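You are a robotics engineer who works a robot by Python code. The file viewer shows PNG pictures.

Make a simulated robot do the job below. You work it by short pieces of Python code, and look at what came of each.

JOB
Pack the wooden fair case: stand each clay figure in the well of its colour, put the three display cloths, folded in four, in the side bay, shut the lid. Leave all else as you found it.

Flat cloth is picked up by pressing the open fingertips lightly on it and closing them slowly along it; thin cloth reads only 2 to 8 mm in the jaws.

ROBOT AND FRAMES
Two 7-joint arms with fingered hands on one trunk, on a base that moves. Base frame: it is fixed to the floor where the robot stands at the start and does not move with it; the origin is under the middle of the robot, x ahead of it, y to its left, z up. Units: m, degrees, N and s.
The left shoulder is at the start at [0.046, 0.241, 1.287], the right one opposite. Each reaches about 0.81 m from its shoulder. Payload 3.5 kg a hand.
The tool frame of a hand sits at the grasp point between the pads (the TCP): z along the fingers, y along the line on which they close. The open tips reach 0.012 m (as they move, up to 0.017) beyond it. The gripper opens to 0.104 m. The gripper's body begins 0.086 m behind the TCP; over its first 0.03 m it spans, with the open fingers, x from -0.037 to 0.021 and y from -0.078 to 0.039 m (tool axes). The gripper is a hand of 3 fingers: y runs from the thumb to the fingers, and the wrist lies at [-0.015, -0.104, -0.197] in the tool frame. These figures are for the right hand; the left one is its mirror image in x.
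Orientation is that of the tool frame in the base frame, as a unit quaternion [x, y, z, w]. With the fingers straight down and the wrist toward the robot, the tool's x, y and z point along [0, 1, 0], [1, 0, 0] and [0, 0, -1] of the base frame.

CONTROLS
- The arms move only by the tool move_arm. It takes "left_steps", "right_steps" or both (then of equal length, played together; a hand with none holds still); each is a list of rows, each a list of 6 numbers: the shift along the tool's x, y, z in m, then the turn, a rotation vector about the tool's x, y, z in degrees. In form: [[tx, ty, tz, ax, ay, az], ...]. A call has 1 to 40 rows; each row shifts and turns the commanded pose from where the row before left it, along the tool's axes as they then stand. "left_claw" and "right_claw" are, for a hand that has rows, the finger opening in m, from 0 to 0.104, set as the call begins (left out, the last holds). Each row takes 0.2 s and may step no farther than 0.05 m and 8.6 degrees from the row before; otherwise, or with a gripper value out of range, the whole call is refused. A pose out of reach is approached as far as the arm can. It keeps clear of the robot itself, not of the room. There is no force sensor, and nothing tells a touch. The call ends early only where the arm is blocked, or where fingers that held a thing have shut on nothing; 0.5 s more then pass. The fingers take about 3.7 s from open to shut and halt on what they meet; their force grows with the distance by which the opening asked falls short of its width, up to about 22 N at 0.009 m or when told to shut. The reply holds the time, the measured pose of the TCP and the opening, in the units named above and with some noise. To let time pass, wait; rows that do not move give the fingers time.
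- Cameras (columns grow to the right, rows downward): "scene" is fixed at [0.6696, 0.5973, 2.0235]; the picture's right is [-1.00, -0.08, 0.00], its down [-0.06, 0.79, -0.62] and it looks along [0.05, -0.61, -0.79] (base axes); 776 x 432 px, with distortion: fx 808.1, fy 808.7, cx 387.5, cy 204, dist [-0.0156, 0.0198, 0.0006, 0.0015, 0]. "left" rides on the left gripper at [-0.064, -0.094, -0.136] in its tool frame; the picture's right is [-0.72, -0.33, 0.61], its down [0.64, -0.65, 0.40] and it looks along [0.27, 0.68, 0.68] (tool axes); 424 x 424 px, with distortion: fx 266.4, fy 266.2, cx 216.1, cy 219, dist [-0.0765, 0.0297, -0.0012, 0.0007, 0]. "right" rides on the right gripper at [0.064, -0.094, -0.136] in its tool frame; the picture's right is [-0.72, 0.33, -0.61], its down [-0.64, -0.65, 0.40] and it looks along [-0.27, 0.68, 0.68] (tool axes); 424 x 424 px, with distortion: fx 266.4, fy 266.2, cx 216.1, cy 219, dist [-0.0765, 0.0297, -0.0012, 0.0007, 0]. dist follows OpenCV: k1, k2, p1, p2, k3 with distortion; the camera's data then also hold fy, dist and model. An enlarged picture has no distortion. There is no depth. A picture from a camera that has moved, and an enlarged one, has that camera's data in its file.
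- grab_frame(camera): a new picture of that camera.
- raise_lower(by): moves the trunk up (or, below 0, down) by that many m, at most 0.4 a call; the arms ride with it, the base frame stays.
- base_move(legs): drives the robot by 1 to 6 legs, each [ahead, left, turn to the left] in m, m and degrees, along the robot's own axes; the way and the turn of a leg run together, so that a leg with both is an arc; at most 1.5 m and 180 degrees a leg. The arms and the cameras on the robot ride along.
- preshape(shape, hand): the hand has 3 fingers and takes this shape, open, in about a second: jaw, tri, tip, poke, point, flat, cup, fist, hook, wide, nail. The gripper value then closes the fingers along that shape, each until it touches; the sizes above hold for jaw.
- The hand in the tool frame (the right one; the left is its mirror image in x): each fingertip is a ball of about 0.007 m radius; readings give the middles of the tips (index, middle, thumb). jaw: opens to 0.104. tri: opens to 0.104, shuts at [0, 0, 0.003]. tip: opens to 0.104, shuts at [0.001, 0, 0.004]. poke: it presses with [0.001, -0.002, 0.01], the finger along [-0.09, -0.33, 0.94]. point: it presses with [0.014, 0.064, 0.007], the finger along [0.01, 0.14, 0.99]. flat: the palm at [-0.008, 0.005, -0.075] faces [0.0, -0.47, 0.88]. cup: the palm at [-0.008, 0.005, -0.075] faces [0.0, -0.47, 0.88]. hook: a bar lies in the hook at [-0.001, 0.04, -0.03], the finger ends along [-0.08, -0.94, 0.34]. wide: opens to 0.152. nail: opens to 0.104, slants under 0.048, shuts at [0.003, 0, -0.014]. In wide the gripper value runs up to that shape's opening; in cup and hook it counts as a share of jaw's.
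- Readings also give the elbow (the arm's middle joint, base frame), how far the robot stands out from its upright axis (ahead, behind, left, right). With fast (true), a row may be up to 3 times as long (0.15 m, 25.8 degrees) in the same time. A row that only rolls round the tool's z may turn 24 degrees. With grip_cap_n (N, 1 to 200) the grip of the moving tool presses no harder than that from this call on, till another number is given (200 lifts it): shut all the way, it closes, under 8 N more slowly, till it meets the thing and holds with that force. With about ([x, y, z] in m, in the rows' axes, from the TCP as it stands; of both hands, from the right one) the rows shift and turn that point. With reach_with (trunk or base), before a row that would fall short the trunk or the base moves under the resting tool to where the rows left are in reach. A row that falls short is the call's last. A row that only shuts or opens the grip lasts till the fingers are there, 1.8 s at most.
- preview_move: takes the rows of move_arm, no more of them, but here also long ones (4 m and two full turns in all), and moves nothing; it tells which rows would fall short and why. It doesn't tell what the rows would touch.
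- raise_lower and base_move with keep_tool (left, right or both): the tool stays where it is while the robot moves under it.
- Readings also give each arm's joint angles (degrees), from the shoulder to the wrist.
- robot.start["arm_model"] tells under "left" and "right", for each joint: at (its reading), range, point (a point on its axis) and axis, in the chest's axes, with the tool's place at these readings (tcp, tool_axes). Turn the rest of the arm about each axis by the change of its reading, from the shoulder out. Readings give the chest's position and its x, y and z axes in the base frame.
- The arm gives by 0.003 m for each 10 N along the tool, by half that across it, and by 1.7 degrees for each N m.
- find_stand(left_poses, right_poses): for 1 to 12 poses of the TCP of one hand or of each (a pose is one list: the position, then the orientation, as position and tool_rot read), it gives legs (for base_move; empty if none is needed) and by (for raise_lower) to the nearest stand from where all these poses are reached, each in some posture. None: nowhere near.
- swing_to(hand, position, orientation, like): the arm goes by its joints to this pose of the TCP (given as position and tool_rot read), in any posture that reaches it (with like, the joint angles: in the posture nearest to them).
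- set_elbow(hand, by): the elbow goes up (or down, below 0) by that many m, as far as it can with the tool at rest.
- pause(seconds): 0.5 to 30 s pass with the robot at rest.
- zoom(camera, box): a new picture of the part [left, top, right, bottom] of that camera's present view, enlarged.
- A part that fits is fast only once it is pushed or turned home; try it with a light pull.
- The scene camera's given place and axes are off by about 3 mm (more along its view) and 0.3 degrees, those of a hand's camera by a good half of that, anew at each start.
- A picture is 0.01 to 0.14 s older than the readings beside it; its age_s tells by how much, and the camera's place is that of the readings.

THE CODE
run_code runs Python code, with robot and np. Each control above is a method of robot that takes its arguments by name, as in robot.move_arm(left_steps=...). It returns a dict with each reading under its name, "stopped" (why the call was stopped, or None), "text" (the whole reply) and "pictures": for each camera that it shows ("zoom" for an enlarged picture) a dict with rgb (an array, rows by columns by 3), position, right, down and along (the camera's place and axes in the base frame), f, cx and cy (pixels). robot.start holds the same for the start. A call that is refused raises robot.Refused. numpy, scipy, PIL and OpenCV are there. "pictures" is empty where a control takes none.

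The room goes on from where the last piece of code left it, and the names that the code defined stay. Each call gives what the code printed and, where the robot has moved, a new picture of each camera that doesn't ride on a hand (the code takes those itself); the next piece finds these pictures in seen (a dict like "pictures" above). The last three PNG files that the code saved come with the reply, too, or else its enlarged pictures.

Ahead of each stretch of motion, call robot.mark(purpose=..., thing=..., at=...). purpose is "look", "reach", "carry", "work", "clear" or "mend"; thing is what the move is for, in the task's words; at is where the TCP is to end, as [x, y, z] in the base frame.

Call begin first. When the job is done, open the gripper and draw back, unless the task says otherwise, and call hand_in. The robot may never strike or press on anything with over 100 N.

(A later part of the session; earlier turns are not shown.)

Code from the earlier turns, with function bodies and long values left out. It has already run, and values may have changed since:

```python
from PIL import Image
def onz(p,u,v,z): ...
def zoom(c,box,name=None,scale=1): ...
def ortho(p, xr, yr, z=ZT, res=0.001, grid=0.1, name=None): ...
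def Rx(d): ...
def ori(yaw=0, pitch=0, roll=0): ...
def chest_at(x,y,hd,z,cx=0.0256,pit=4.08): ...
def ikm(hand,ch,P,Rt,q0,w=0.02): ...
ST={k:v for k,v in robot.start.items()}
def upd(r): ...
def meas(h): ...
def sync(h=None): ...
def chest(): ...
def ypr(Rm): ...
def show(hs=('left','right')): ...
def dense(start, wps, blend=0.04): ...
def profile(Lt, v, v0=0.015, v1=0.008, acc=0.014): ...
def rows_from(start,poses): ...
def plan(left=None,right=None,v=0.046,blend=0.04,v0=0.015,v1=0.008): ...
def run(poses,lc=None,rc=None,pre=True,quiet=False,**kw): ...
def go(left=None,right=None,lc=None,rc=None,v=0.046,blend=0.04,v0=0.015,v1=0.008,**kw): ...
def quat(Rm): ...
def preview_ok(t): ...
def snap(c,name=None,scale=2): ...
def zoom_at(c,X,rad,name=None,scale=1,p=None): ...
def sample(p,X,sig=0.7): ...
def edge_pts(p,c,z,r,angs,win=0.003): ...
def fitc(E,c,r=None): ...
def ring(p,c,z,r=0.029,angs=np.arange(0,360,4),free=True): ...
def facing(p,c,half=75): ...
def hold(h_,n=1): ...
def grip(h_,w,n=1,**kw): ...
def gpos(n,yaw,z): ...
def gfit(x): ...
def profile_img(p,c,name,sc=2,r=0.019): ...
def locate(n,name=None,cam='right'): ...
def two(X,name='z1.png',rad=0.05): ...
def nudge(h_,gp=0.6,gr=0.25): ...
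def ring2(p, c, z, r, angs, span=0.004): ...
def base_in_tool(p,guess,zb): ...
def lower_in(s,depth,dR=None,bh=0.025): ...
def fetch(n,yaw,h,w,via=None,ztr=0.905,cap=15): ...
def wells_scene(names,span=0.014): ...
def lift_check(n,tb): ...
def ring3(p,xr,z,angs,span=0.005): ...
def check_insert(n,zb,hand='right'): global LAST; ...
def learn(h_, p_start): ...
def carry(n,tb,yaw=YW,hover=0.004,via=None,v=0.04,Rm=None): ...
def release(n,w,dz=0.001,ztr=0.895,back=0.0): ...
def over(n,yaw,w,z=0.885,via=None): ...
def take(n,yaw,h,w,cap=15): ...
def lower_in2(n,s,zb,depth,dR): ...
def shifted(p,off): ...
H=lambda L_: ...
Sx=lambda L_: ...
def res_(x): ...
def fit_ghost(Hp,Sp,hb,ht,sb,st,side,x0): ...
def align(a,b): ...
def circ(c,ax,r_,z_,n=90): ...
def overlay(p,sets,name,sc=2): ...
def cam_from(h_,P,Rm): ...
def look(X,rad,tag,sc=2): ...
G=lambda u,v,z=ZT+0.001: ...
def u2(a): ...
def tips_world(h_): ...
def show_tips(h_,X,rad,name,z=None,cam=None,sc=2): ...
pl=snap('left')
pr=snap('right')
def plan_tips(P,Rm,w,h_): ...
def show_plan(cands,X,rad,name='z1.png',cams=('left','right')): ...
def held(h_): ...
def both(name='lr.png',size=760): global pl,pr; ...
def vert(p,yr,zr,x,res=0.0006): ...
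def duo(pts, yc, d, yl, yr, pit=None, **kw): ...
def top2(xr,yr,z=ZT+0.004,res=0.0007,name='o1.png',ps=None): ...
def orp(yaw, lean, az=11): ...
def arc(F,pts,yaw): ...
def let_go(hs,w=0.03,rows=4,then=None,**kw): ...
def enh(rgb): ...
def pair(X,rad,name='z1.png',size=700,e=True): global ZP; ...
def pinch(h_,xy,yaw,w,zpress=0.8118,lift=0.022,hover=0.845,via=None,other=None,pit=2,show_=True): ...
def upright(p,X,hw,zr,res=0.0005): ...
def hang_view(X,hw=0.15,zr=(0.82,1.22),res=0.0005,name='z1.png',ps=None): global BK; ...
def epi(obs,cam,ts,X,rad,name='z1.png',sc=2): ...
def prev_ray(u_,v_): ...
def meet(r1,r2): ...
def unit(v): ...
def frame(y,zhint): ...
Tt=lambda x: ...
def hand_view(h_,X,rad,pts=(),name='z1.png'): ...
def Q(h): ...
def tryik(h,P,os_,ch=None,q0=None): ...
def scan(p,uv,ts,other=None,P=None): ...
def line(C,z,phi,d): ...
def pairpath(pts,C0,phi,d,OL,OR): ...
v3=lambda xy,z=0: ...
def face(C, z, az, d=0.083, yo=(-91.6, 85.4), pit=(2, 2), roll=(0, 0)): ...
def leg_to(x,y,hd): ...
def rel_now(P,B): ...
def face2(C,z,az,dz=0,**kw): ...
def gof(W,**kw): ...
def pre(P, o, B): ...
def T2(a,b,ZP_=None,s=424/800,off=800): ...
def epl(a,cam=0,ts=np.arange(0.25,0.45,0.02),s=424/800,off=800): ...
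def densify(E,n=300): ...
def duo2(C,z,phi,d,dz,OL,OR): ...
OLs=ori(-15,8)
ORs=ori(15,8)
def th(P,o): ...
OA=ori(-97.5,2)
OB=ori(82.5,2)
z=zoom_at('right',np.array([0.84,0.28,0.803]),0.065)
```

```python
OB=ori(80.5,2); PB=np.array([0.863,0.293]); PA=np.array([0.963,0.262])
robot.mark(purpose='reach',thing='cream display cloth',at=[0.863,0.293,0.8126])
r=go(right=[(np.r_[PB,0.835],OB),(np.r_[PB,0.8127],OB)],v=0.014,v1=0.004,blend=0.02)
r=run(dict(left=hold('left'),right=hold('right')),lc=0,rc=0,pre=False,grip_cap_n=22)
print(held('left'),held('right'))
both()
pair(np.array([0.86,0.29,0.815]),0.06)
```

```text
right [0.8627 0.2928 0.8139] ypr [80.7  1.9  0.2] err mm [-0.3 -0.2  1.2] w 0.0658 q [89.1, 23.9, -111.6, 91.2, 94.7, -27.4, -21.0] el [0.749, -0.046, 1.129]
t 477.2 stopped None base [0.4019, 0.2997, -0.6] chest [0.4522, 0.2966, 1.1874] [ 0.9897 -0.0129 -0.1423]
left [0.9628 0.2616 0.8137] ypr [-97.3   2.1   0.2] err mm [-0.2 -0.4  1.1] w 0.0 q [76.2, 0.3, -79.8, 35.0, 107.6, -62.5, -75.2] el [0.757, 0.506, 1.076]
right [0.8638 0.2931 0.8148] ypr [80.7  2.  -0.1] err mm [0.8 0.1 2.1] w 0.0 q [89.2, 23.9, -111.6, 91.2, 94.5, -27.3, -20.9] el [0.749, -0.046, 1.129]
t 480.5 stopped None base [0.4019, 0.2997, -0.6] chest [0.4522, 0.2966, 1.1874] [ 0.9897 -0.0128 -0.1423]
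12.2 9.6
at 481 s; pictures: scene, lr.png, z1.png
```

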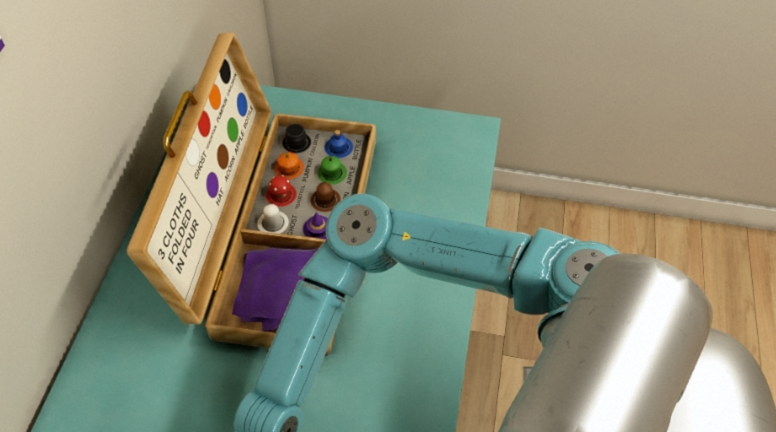

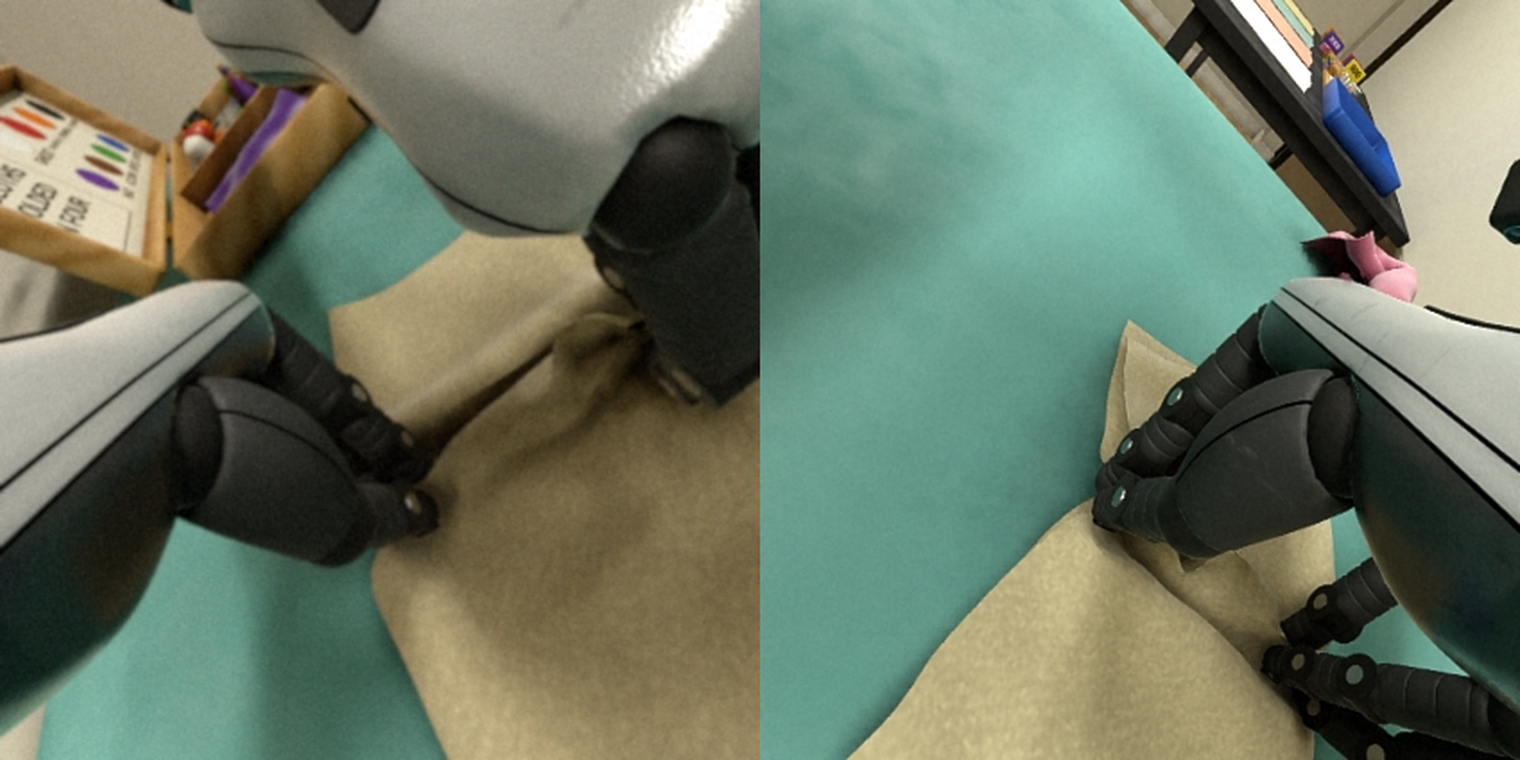

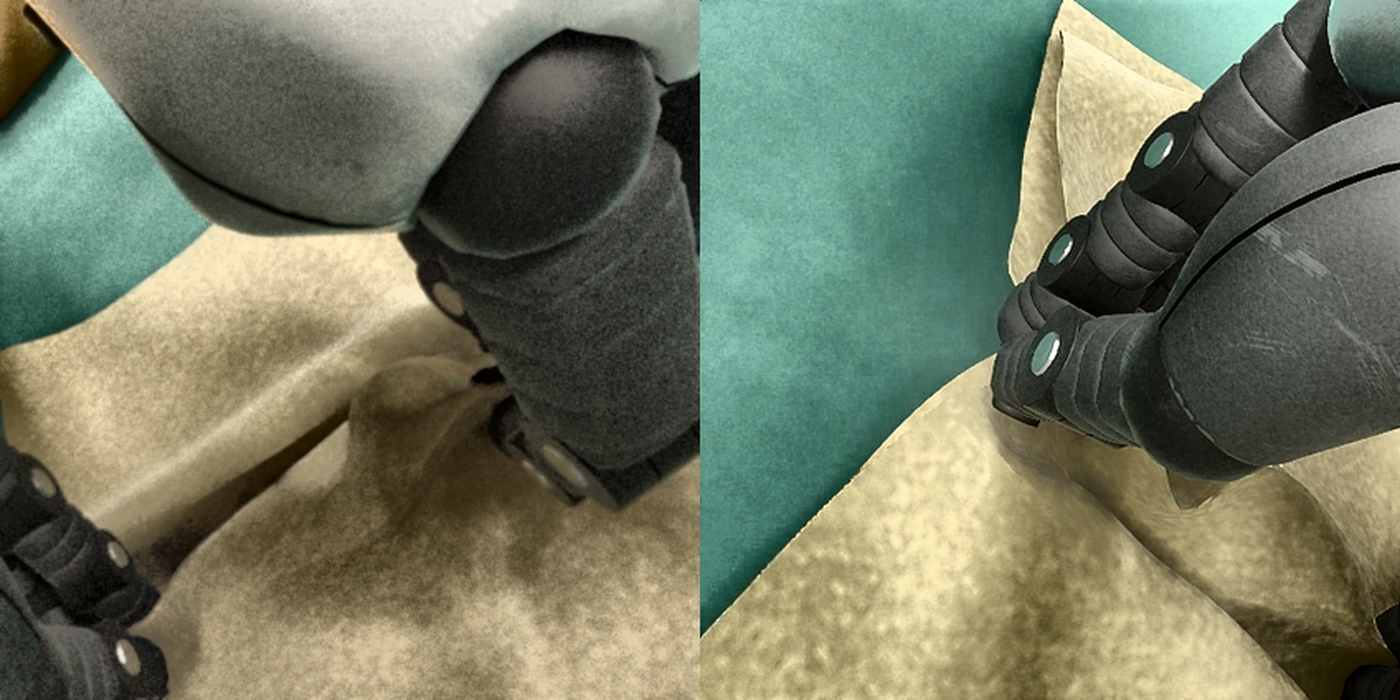

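```python
robot.mark(purpose='work',thing='cream display cloth',at=[0.961,0.266,0.845])
r=go(left=[(np.r_[PA+[-0.001,0.003],0.845],OA)],right=[(np.r_[PB+[0.0,-0.003],0.845],OB)],v=0.009,v0=0.005,v1=0.005)
print(held('left'),held('right'),ST['right_fingertips'],ST['left_fingertips'])
both()
pair(np.array([0.86,0.29,0.83]),0.07)
```

```text
left [0.9622 0.2649 0.8451] ypr [-97.3   2.1   0.2] err mm [ 0.2 -0.1  0.1] w 0.0 q [78.5, 4.5, -79.5, 44.0, 106.2, -63.4, -68.7] el [0.763, 0.528, 1.087]
right [0.8633 0.2904 0.8451] ypr [80.8  2.   0. ] err mm [0.3 0.4 0.1] w 0.0 q [92.4, 25.8, -110.0, 94.9, 95.1, -30.2, -18.8] el [0.749, -0.055, 1.146]
t 482.0 stopped None base [0.4019, 0.2997, -0.6] chest [0.4527, 0.2966, 1.1873] [ 0.9897 -0.0129 -0.1428]
10.8 8.8 [[0.004, -0.0015, 0.0032], [-0.0099, 0.0007, 0.0053], [0.0003, -0.0092, 0.0046]] [[-0.0062, 0.0041, 0.0042], [0.0099, 0.002, 0.0043], [-0.0009, -0.0077, 0.0032]]
at 482 s; pictures: scene, lr.png, z1.png
```

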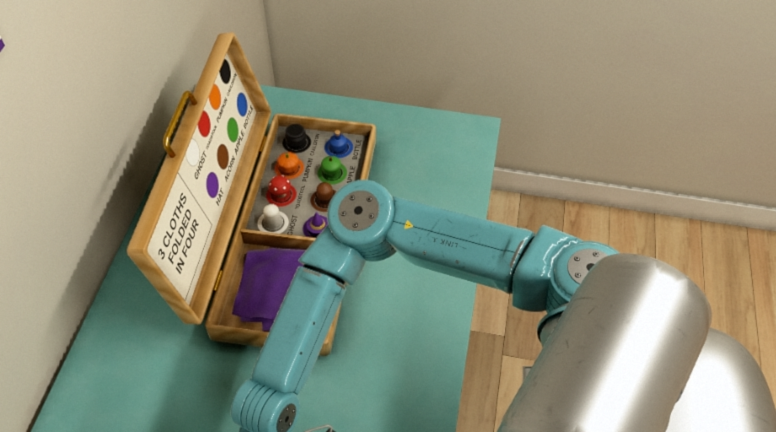

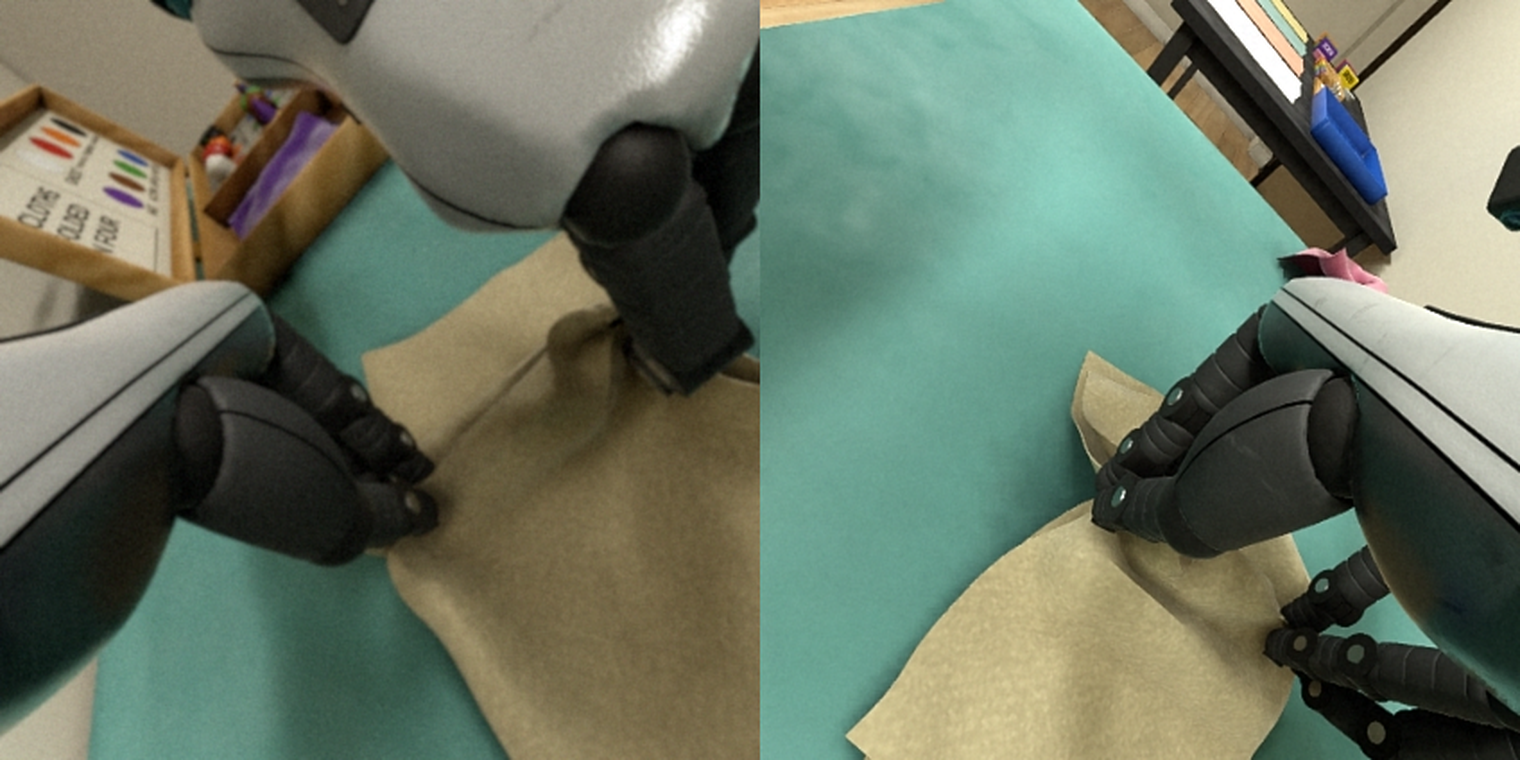

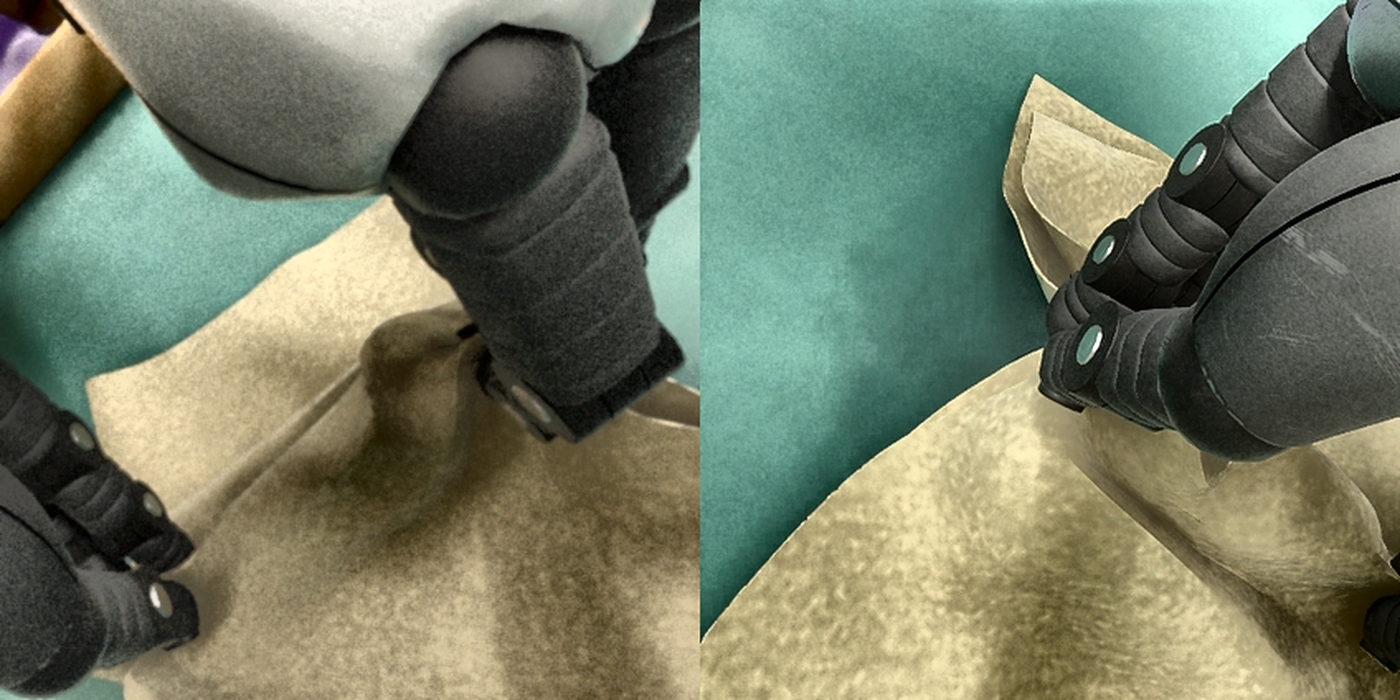

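```python
robot.mark(purpose='work',thing='cream display cloth',at=[0.96,0.268,0.89])
r=go(left=[(np.r_[0.96,0.268,0.89],OA)],right=[(np.r_[0.863,0.288,0.89],OB)],v=0.011,v0=0.006,v1=0.006)
print(held('left'),held('right'))
both()
pair(np.array([0.88,0.28,0.85]),0.09)
```

```text
left [0.9602 0.2682 0.8905] ypr [-97.3   2.1   0.2] err mm [0.2 0.2 0.5] w 0.0 q [82.1, 8.2, -78.4, 52.1, 105.5, -65.8, -62.0] el [0.768, 0.548, 1.106]
right [0.863  0.2881 0.8898] ypr [80.7  1.9  0.2] err mm [ 0.   0.1 -0.2] w 0.0 q [97.9, 27.7, -108.7, 98.9, 97.9, -33.4, -16.9] el [0.748, -0.064, 1.174]
t 483.9 stopped None base [0.4019, 0.2997, -0.6] chest [0.4528, 0.2966, 1.187] [ 0.9896 -0.0129 -0.1431]
10.8 8.8
at 484 s; pictures: scene, lr.png, z1.png
```

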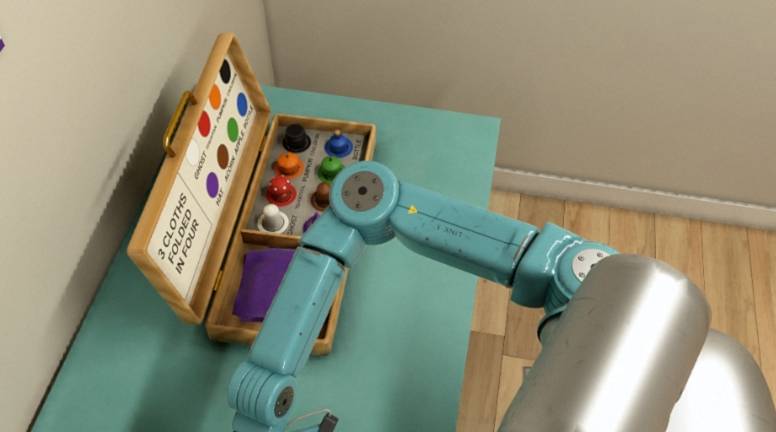

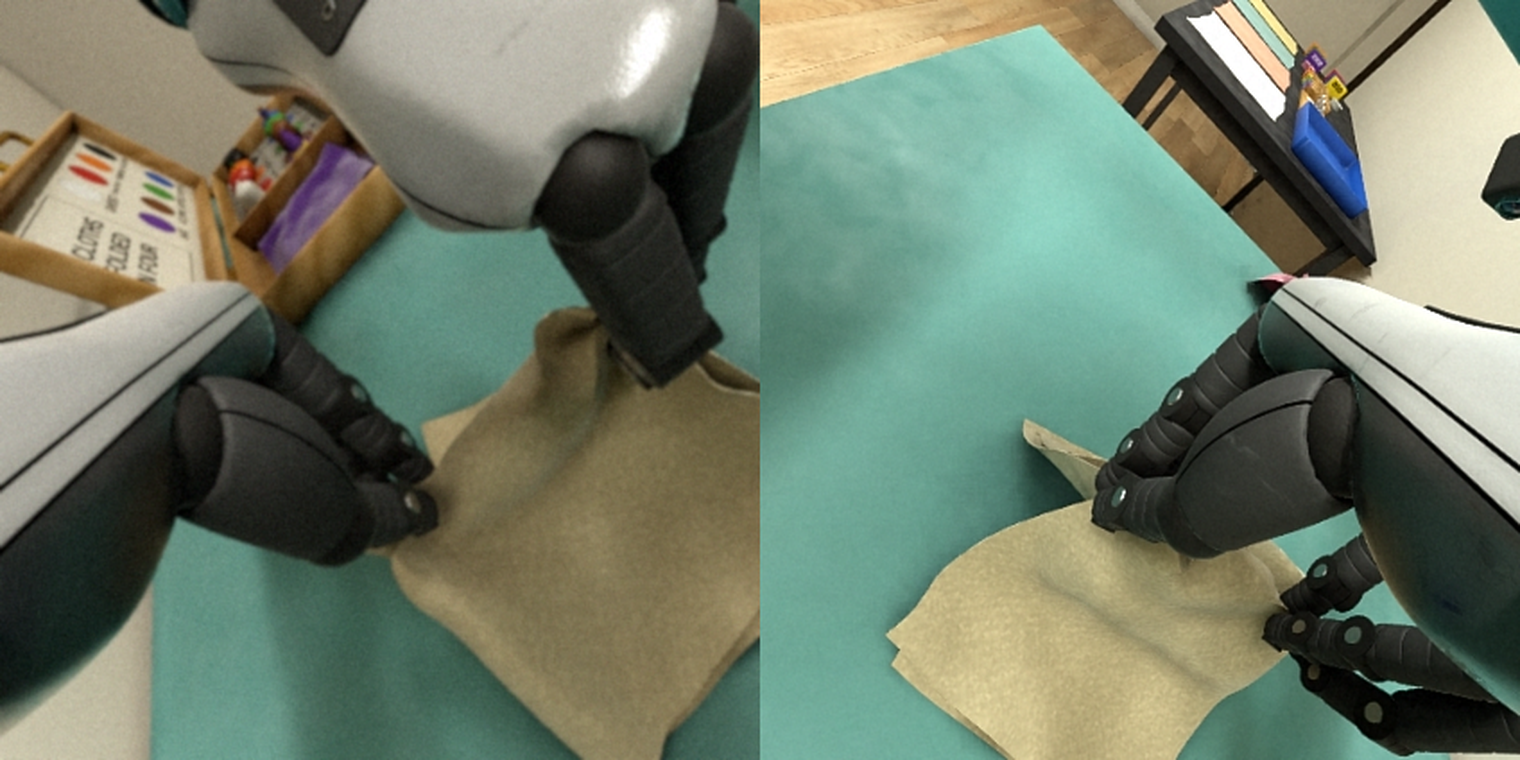

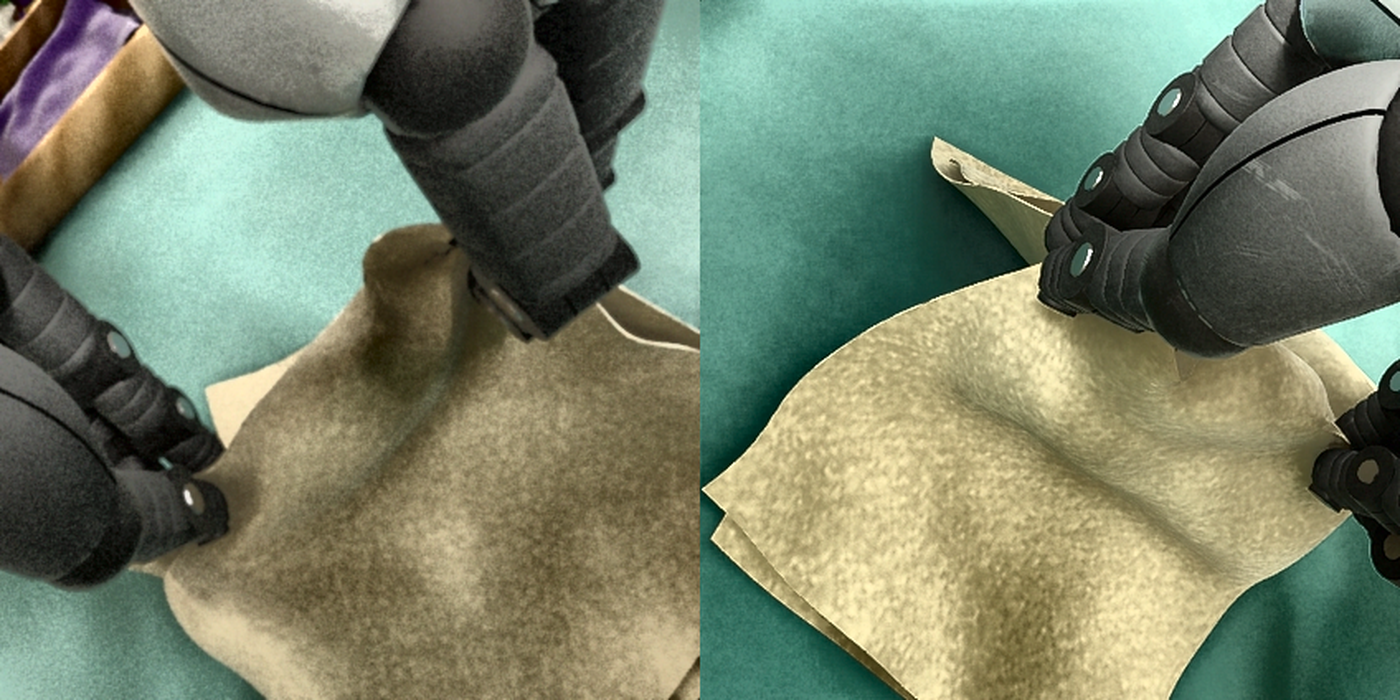

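```python
robot.mark(purpose='carry',thing='cream display cloth',at=[0.945,0.262,0.99])
r=go(left=[(np.r_[0.957,0.266,0.94],OA),(np.r_[0.945,0.262,0.995],ori(-95,2))],right=[(np.r_[0.859,0.286,0.94],OB),(np.r_[0.846,0.278,0.995],ori(83,2))],v=0.018,v0=0.008,v1=0.008)
print(held('left'),held('right'))
both()
pair(np.array([0.895,0.27,0.92]),0.12)
```

```text
left [0.9451 0.2622 0.9954] ypr [-94.9   2.1   0.2] err mm [0.1 0.2 0.4] w 0.0 q [91.8, 12.6, -77.4, 64.9, 106.9, -69.2, -46.6] el [0.775, 0.571, 1.158]
right [0.8467 0.2777 0.995 ] ypr [83.   2.1 -0.2] err mm [ 0.7 -0.3  0. ] w 0.0 q [108.1, 32.8, -101.7, 106.4, 106.5, -43.6, -16.5] el [0.733, -0.087, 1.226]
t 485.9 stopped None base [0.4019, 0.2997, -0.6] chest [0.4524, 0.2966, 1.1879] [ 0.9898 -0.0129 -0.1422]
10.8 8.8
at 487 s; pictures: scene, lr.png, z1.png
```

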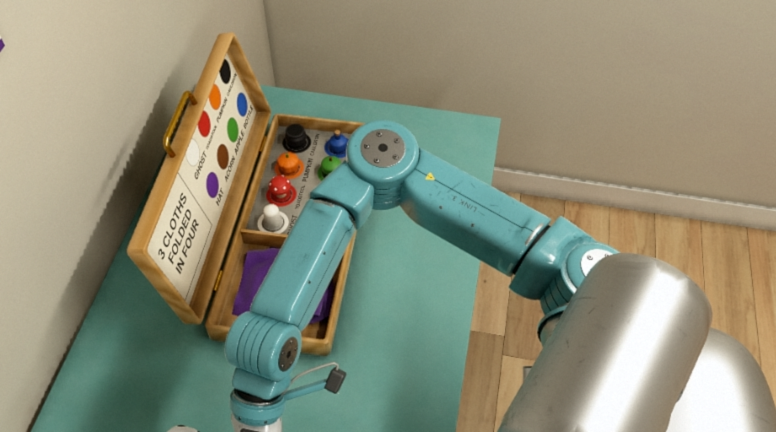

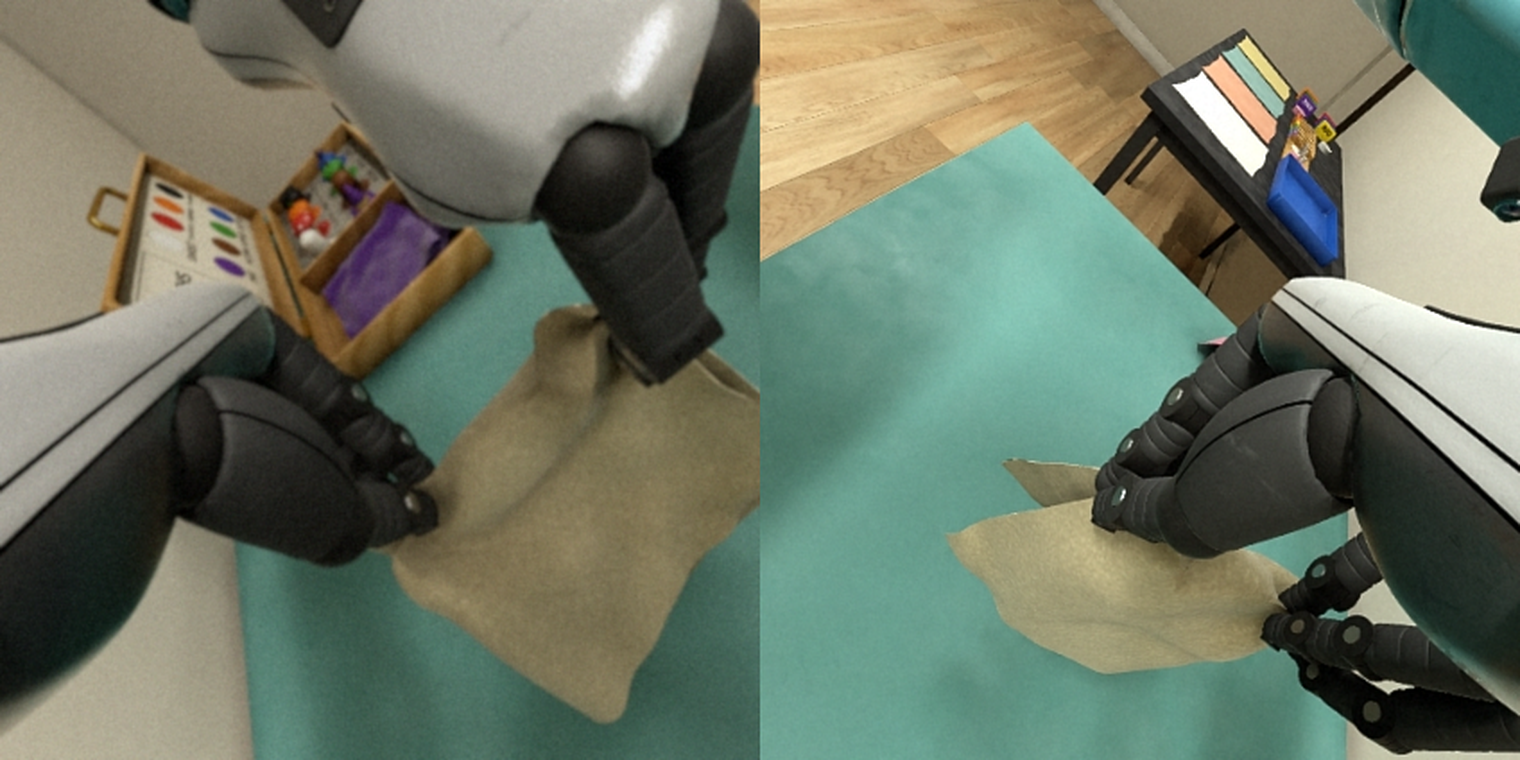

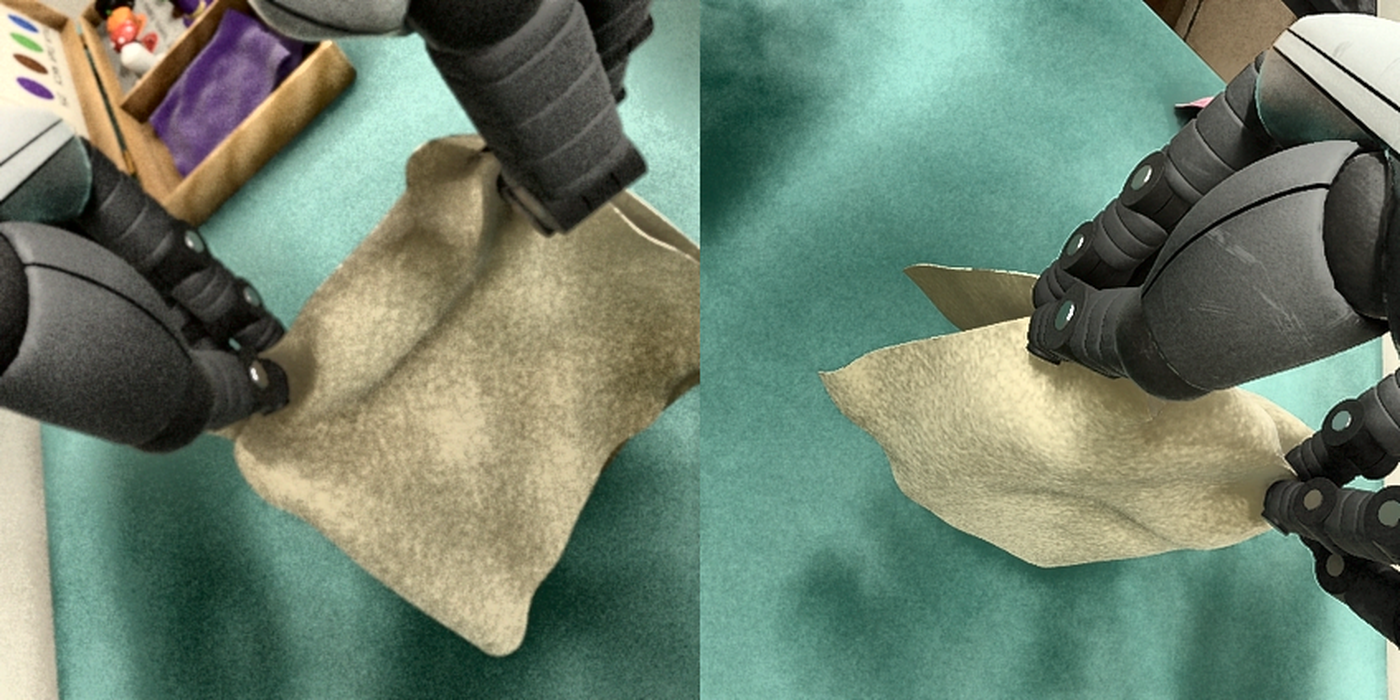

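```python
k=424/760
PRt=meas('right')[0]; PLt=meas('left')[0]
def along(p,u,v,zs,ref):
    for z in zs:
        X=onz(p,u,v,z); print('  ',np.round(X,3),'dist',round(np.linalg.norm(X-ref),3))
print('open corner -y half'); along(pr,(947-760)*k,535*k,(0.89,0.87,0.85),PRt)
print('open corner +y half'); along(pr,(1003-760)*k,462*k,(0.90,0.88,0.86),PRt)
print('tube end -y half'); along(pr,(1108-760)*k,673*k,(0.89,0.87,0.85),PLt)
print('tube end +y half'); along(pl,610*k,723*k,(0.90,0.88,0.86),PLt)
print('bottom edge at border +y'); along(pl,758*k,505*k,(0.90,0.88,0.86),PRt)
```

```text
open corner -y half
   [0.816 0.269 0.89 ] dist 0.11
   [0.82  0.276 0.87 ] dist 0.128
   [0.823 0.283 0.85 ] dist 0.147
open corner +y half
   [0.822 0.313 0.9  ] dist 0.104
   [0.826 0.324 0.88 ] dist 0.125
   [0.831 0.335 0.86 ] dist 0.147
tube end -y half
   [0.924 0.242 0.89 ] dist 0.109
   [0.937 0.247 0.87 ] dist 0.127
   [0.95  0.251 0.85 ] dist 0.146
tube end +y half
   [0.957 0.343 0.9  ] dist 0.125
   [0.963 0.34  0.88 ] dist 0.141
   [0.969 0.338 0.86 ] dist 0.157
bottom edge at border +y
   [0.857 0.313 0.9  ] dist 0.102
   [0.854 0.309 0.88 ] dist 0.119
   [0.851 0.304 0.86 ] dist 0.138
at 487 s; pictures: none, as the robot has not moved
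```

```python
print(ST['stands out'])
pl_,Rl=meas('left'); pr_,Rr=meas('right'); dv=pl_-pr_; print(np.linalg.norm(dv[:2]),np.degrees(np.arctan2(dv[1],dv[0])))
KW=dict(d=0.1,yo=(-86,92))
for B in [(0.36,-0.085,-10),(0.38,-0.03,-12),(0.37,0.0,-18),(0.39,-0.06,-5)]:
    print('B',B,'pre centre',rel_now((0.91,0.0),np.array(B)).round(3))
    ch=chest_at(*B,1.188,0.05,8.2)
    for C,z in (((0.91,0.0),0.95),((0.908,-0.185),0.845)):
        l,r=face(C,z,-4,**KW)
        tryik('left',l[0],[l[1]],ch); tryik('right',r[0],[r[1]],ch)
```

```text
[0.62, 0.24, 0.35, 0.44]
0.09961330232453901 -8.951695012226969
B (0.36, -0.085, -10) pre centre [0.931 0.473]
l [ 0.96  -0.003  0.95 ] [-90.   2.   0.] [ 85.  39. -75.  70. 109. -69. -56.] e 0.0 m 46 el [0.74 0.26 1.13]
r [0.86  0.003 0.95 ] [88.  2.  0.] [ 94.  -7. -91.  58. 111. -55. -41.] e 0.0 m 16 el [ 0.69 -0.32  1.16]
l [ 0.958 -0.188  0.845] [-90.   2.   0.] [ 79.   5. -79.  39. 104. -57. -60.] e 0.0 m 28 el [0.75 0.09 1.09]
r [ 0.858 -0.182  0.845] [88.  2.  0.] [ 84.  20. -96.  71. 115. -51. -61.] e 0.0 m 43 el [ 0.65 -0.46  1.11]
B (0.38, -0.03, -12) pre centre [0.916 0.434]
l [ 0.96  -0.003  0.95 ] [-90.   2.   0.] [ 85.  39. -77.  79. 106. -64. -46.] e 0.0 m 51 el [0.77 0.3  1.13]
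r [0.86  0.003 0.95 ] [88.  2.  0.] [ 96.   2. -95.  71. 114. -52. -40.] e 0.0 m 25 el [ 0.7  -0.33  1.17]
l [ 0.958 -0.188  0.845] [-90.   2.   0.] [ 79.   2. -81.  40. 102. -53. -52.] e 0.0 m 25 el [0.78 0.11 1.09]
r [ 0.858 -0.182  0.845] [88.  2.  0.] [ 84.  26. -96.  76. 117. -53. -65.] e 0.0 m 47 el [ 0.64 -0.44  1.11]
B (0.37, 0.0, -18) pre centre [0.917 0.461]
l [ 0.96  -0.003  0.95 ] [-90.   2.   0.] [ 85.  44. -77.  82. 105. -61. -42.] e 0.0 m 54 el [0.79 0.32 1.14]
r [0.86  0.003 0.95 ] [88.  2.  0.] [ 93.  -5. -91.  60. 115. -59. -50.] e 0.0 m 18 el [ 0.66 -0.29  1.16]
l [ 0.958 -0.188  0.845] [-90.   2.   0.] [ 79.   7. -81.  42. 101. -51. -49.] e 0.0 m 30 el [0.79 0.13 1.09]
r [ 0.858 -0.182  0.845] [88.  2.  0.] [ 83.  16. -93.  61. 119. -61. -75.] e 0.0 m 39 el [ 0.62 -0.39  1.11]
B (0.39, -0.06, -5) pre centre [0.916 0.399]
l [ 0.96  -0.003  0.95 ] [-90.   2.   0.] [ 86.  32. -77.  73. 107. -67. -50.] e 0.0 m 48 el [0.76 0.28 1.13]
r [0.86  0.003 0.95 ] [88.  2.  0.] [ 99.   9. -99.  81. 110. -46. -29.] e 0.0 m 32 el [ 0.74 -0.35  1.18]
l [ 0.958 -0.188  0.845] [-90.   2.   0.] [ 81.  -5. -86.  34. 109. -54. -59.] e 0.0 m 18 el [0.76 0.09 1.1 ]
r [ 0.858 -0.182  0.845] [88.  2.  0.] [  86.   36. -100.   89.  113.  -45.  -55.] e 0.0 m 47 el [ 0.68 -0.48  1.13]
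at 487 s; pictures: none, as the robot has not moved
```

```python
Bc=np.array([0.39,-0.072,-5.0])
Cn=rel_now((0.913,-0.072),Bc); print(Cn)
dh=ST['robot x, y, heading'][2]-Bc[2]
robot.mark(purpose='carry',thing='cream display cloth',at=[0.963,-0.075,0.945])
r=gof([face(Cn,0.947,-4+dh,**KW)],v=0.02)
leg=leg_to(*Bc); print(leg)
r=upd(robot.base_move(legs=[leg])); sync(); show(('left','right')); print(held('left'),held('right'))
both()
```

```text
[0.9234 0.3398]
left [0.9732 0.3405 0.9468] ypr [-85.5   2.1   0. ] err mm [-0.2  0.3 -0.2] w 0.0 q [87.0, 23.4, -78.6, 68.1, 105.5, -63.9, -47.2] el [0.76, 0.627, 1.134]
right [0.8737 0.3397 0.947 ] ypr [92.2  1.9 -0.2] err mm [0.3 0.2 0. ] w 0.0 q [98.9, 18.2, -99.3, 87.3, 111.6, -46.4, -33.7] el [0.764, -0.015, 1.184]
t 488.4 stopped None base [0.4019, 0.2997, -0.6] chest [0.4525, 0.2966, 1.1875] [ 0.9897 -0.0129 -0.1426]
held 10.2 8.8
[0.006273207767249829, -0.371928938907286, -4.4]
left [ 0.9605 -0.0742  0.9468] ypr [-90.3   2.1   0. ] err mm [0. 0. 0.] w 0.0 q [87.0, 23.3, -78.7, 68.1, 105.5, -63.9, -47.2] el [0.772, 0.228, 1.134]
right [ 0.8611 -0.0665  0.9468] ypr [87.4  2.  -0.2] err mm [0. 0. 0.] w 0.0 q [98.9, 18.3, -99.3, 87.4, 111.6, -46.3, -33.6] el [0.722, -0.412, 1.184]
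t 490.9 stopped None base [0.3898, -0.0703, -5.5] chest [0.4381, -0.0743, 1.1874] [ 0.9852 -0.0954 -0.1426]
10.8 8.8
at 491 s; pictures: scene, lr.png
```

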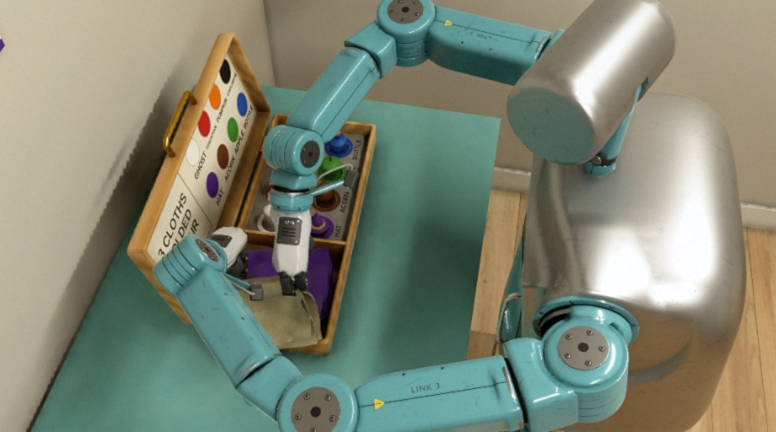

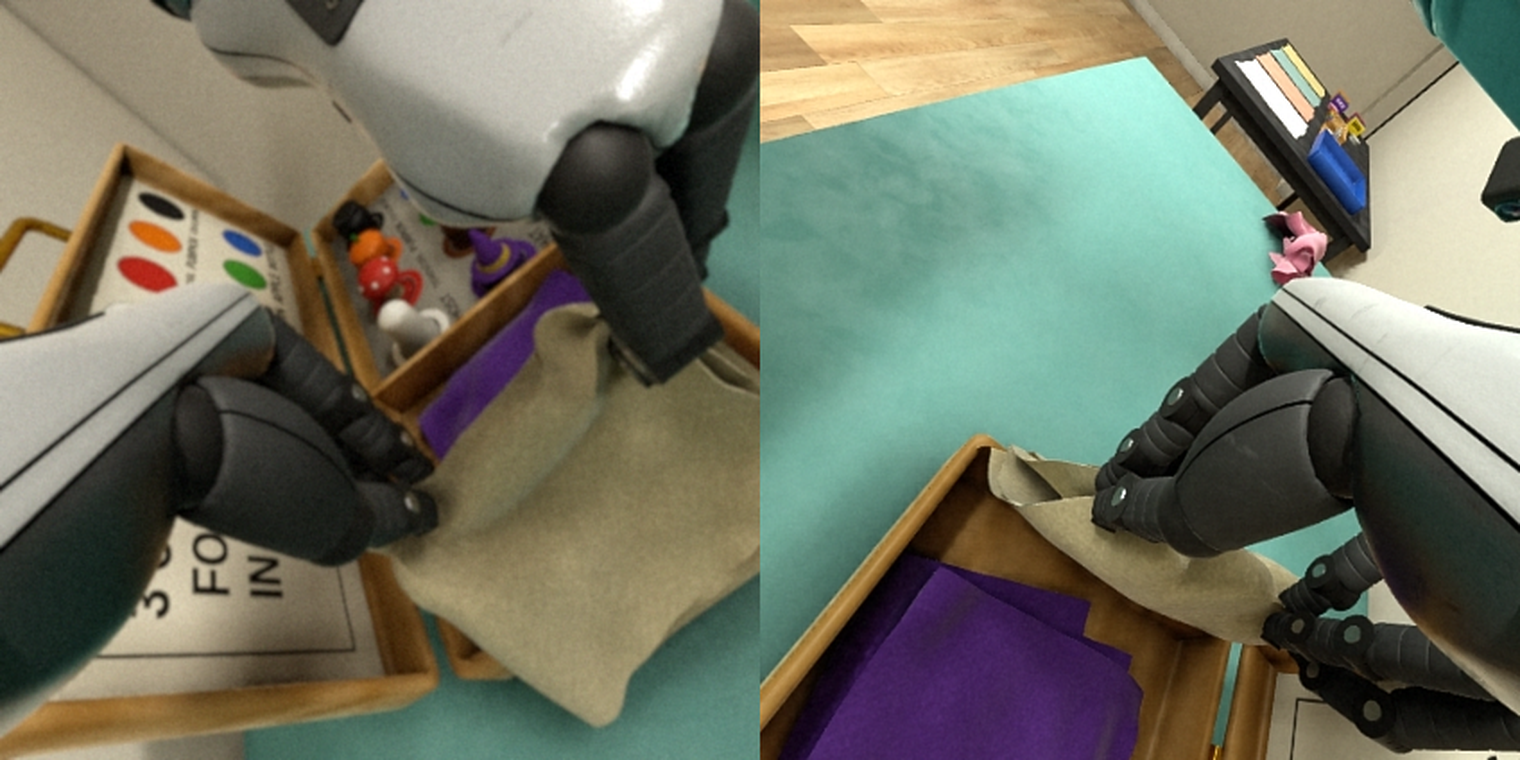

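```python
robot.mark(purpose='carry',thing='cream display cloth',at=[0.962,-0.135,0.905])
r=gof([face((0.913,-0.105),0.924,-4,**KW),face((0.912,-0.13),0.905,-4,**KW)],v=0.012,v0=0.006,v1=0.005,blend=0.02)
both()
z=zoom('scene',[190,200,370,380],'z1.png',2) if True else None
pair(np.array([0.90,-0.08,0.85]),0.12,name='z2.png')
```

```text
left [ 0.962  -0.1335  0.9053] ypr [-89.8   2.1  -0.1] err mm [ 0.1 -0.   0.3] w 0.0 q [83.6, 12.6, -79.4, 57.7, 102.2, -60.0, -48.3] el [0.775, 0.172, 1.114]
right [ 0.8624 -0.1264  0.9046] ypr [87.9  2.  -0.2] err mm [ 0.3  0.1 -0.4] w 0.0 q [92.9, 26.7, -98.7, 89.3, 110.8, -46.7, -42.4] el [0.703, -0.454, 1.154]
t 493.8 stopped None base [0.3898, -0.0708, -5.5] chest [0.4381, -0.0754, 1.1874] [ 0.9851 -0.0955 -0.1427]
held 10.8 8.8
at 494 s; pictures: scene, lr.png, z1.png, z2.png
```

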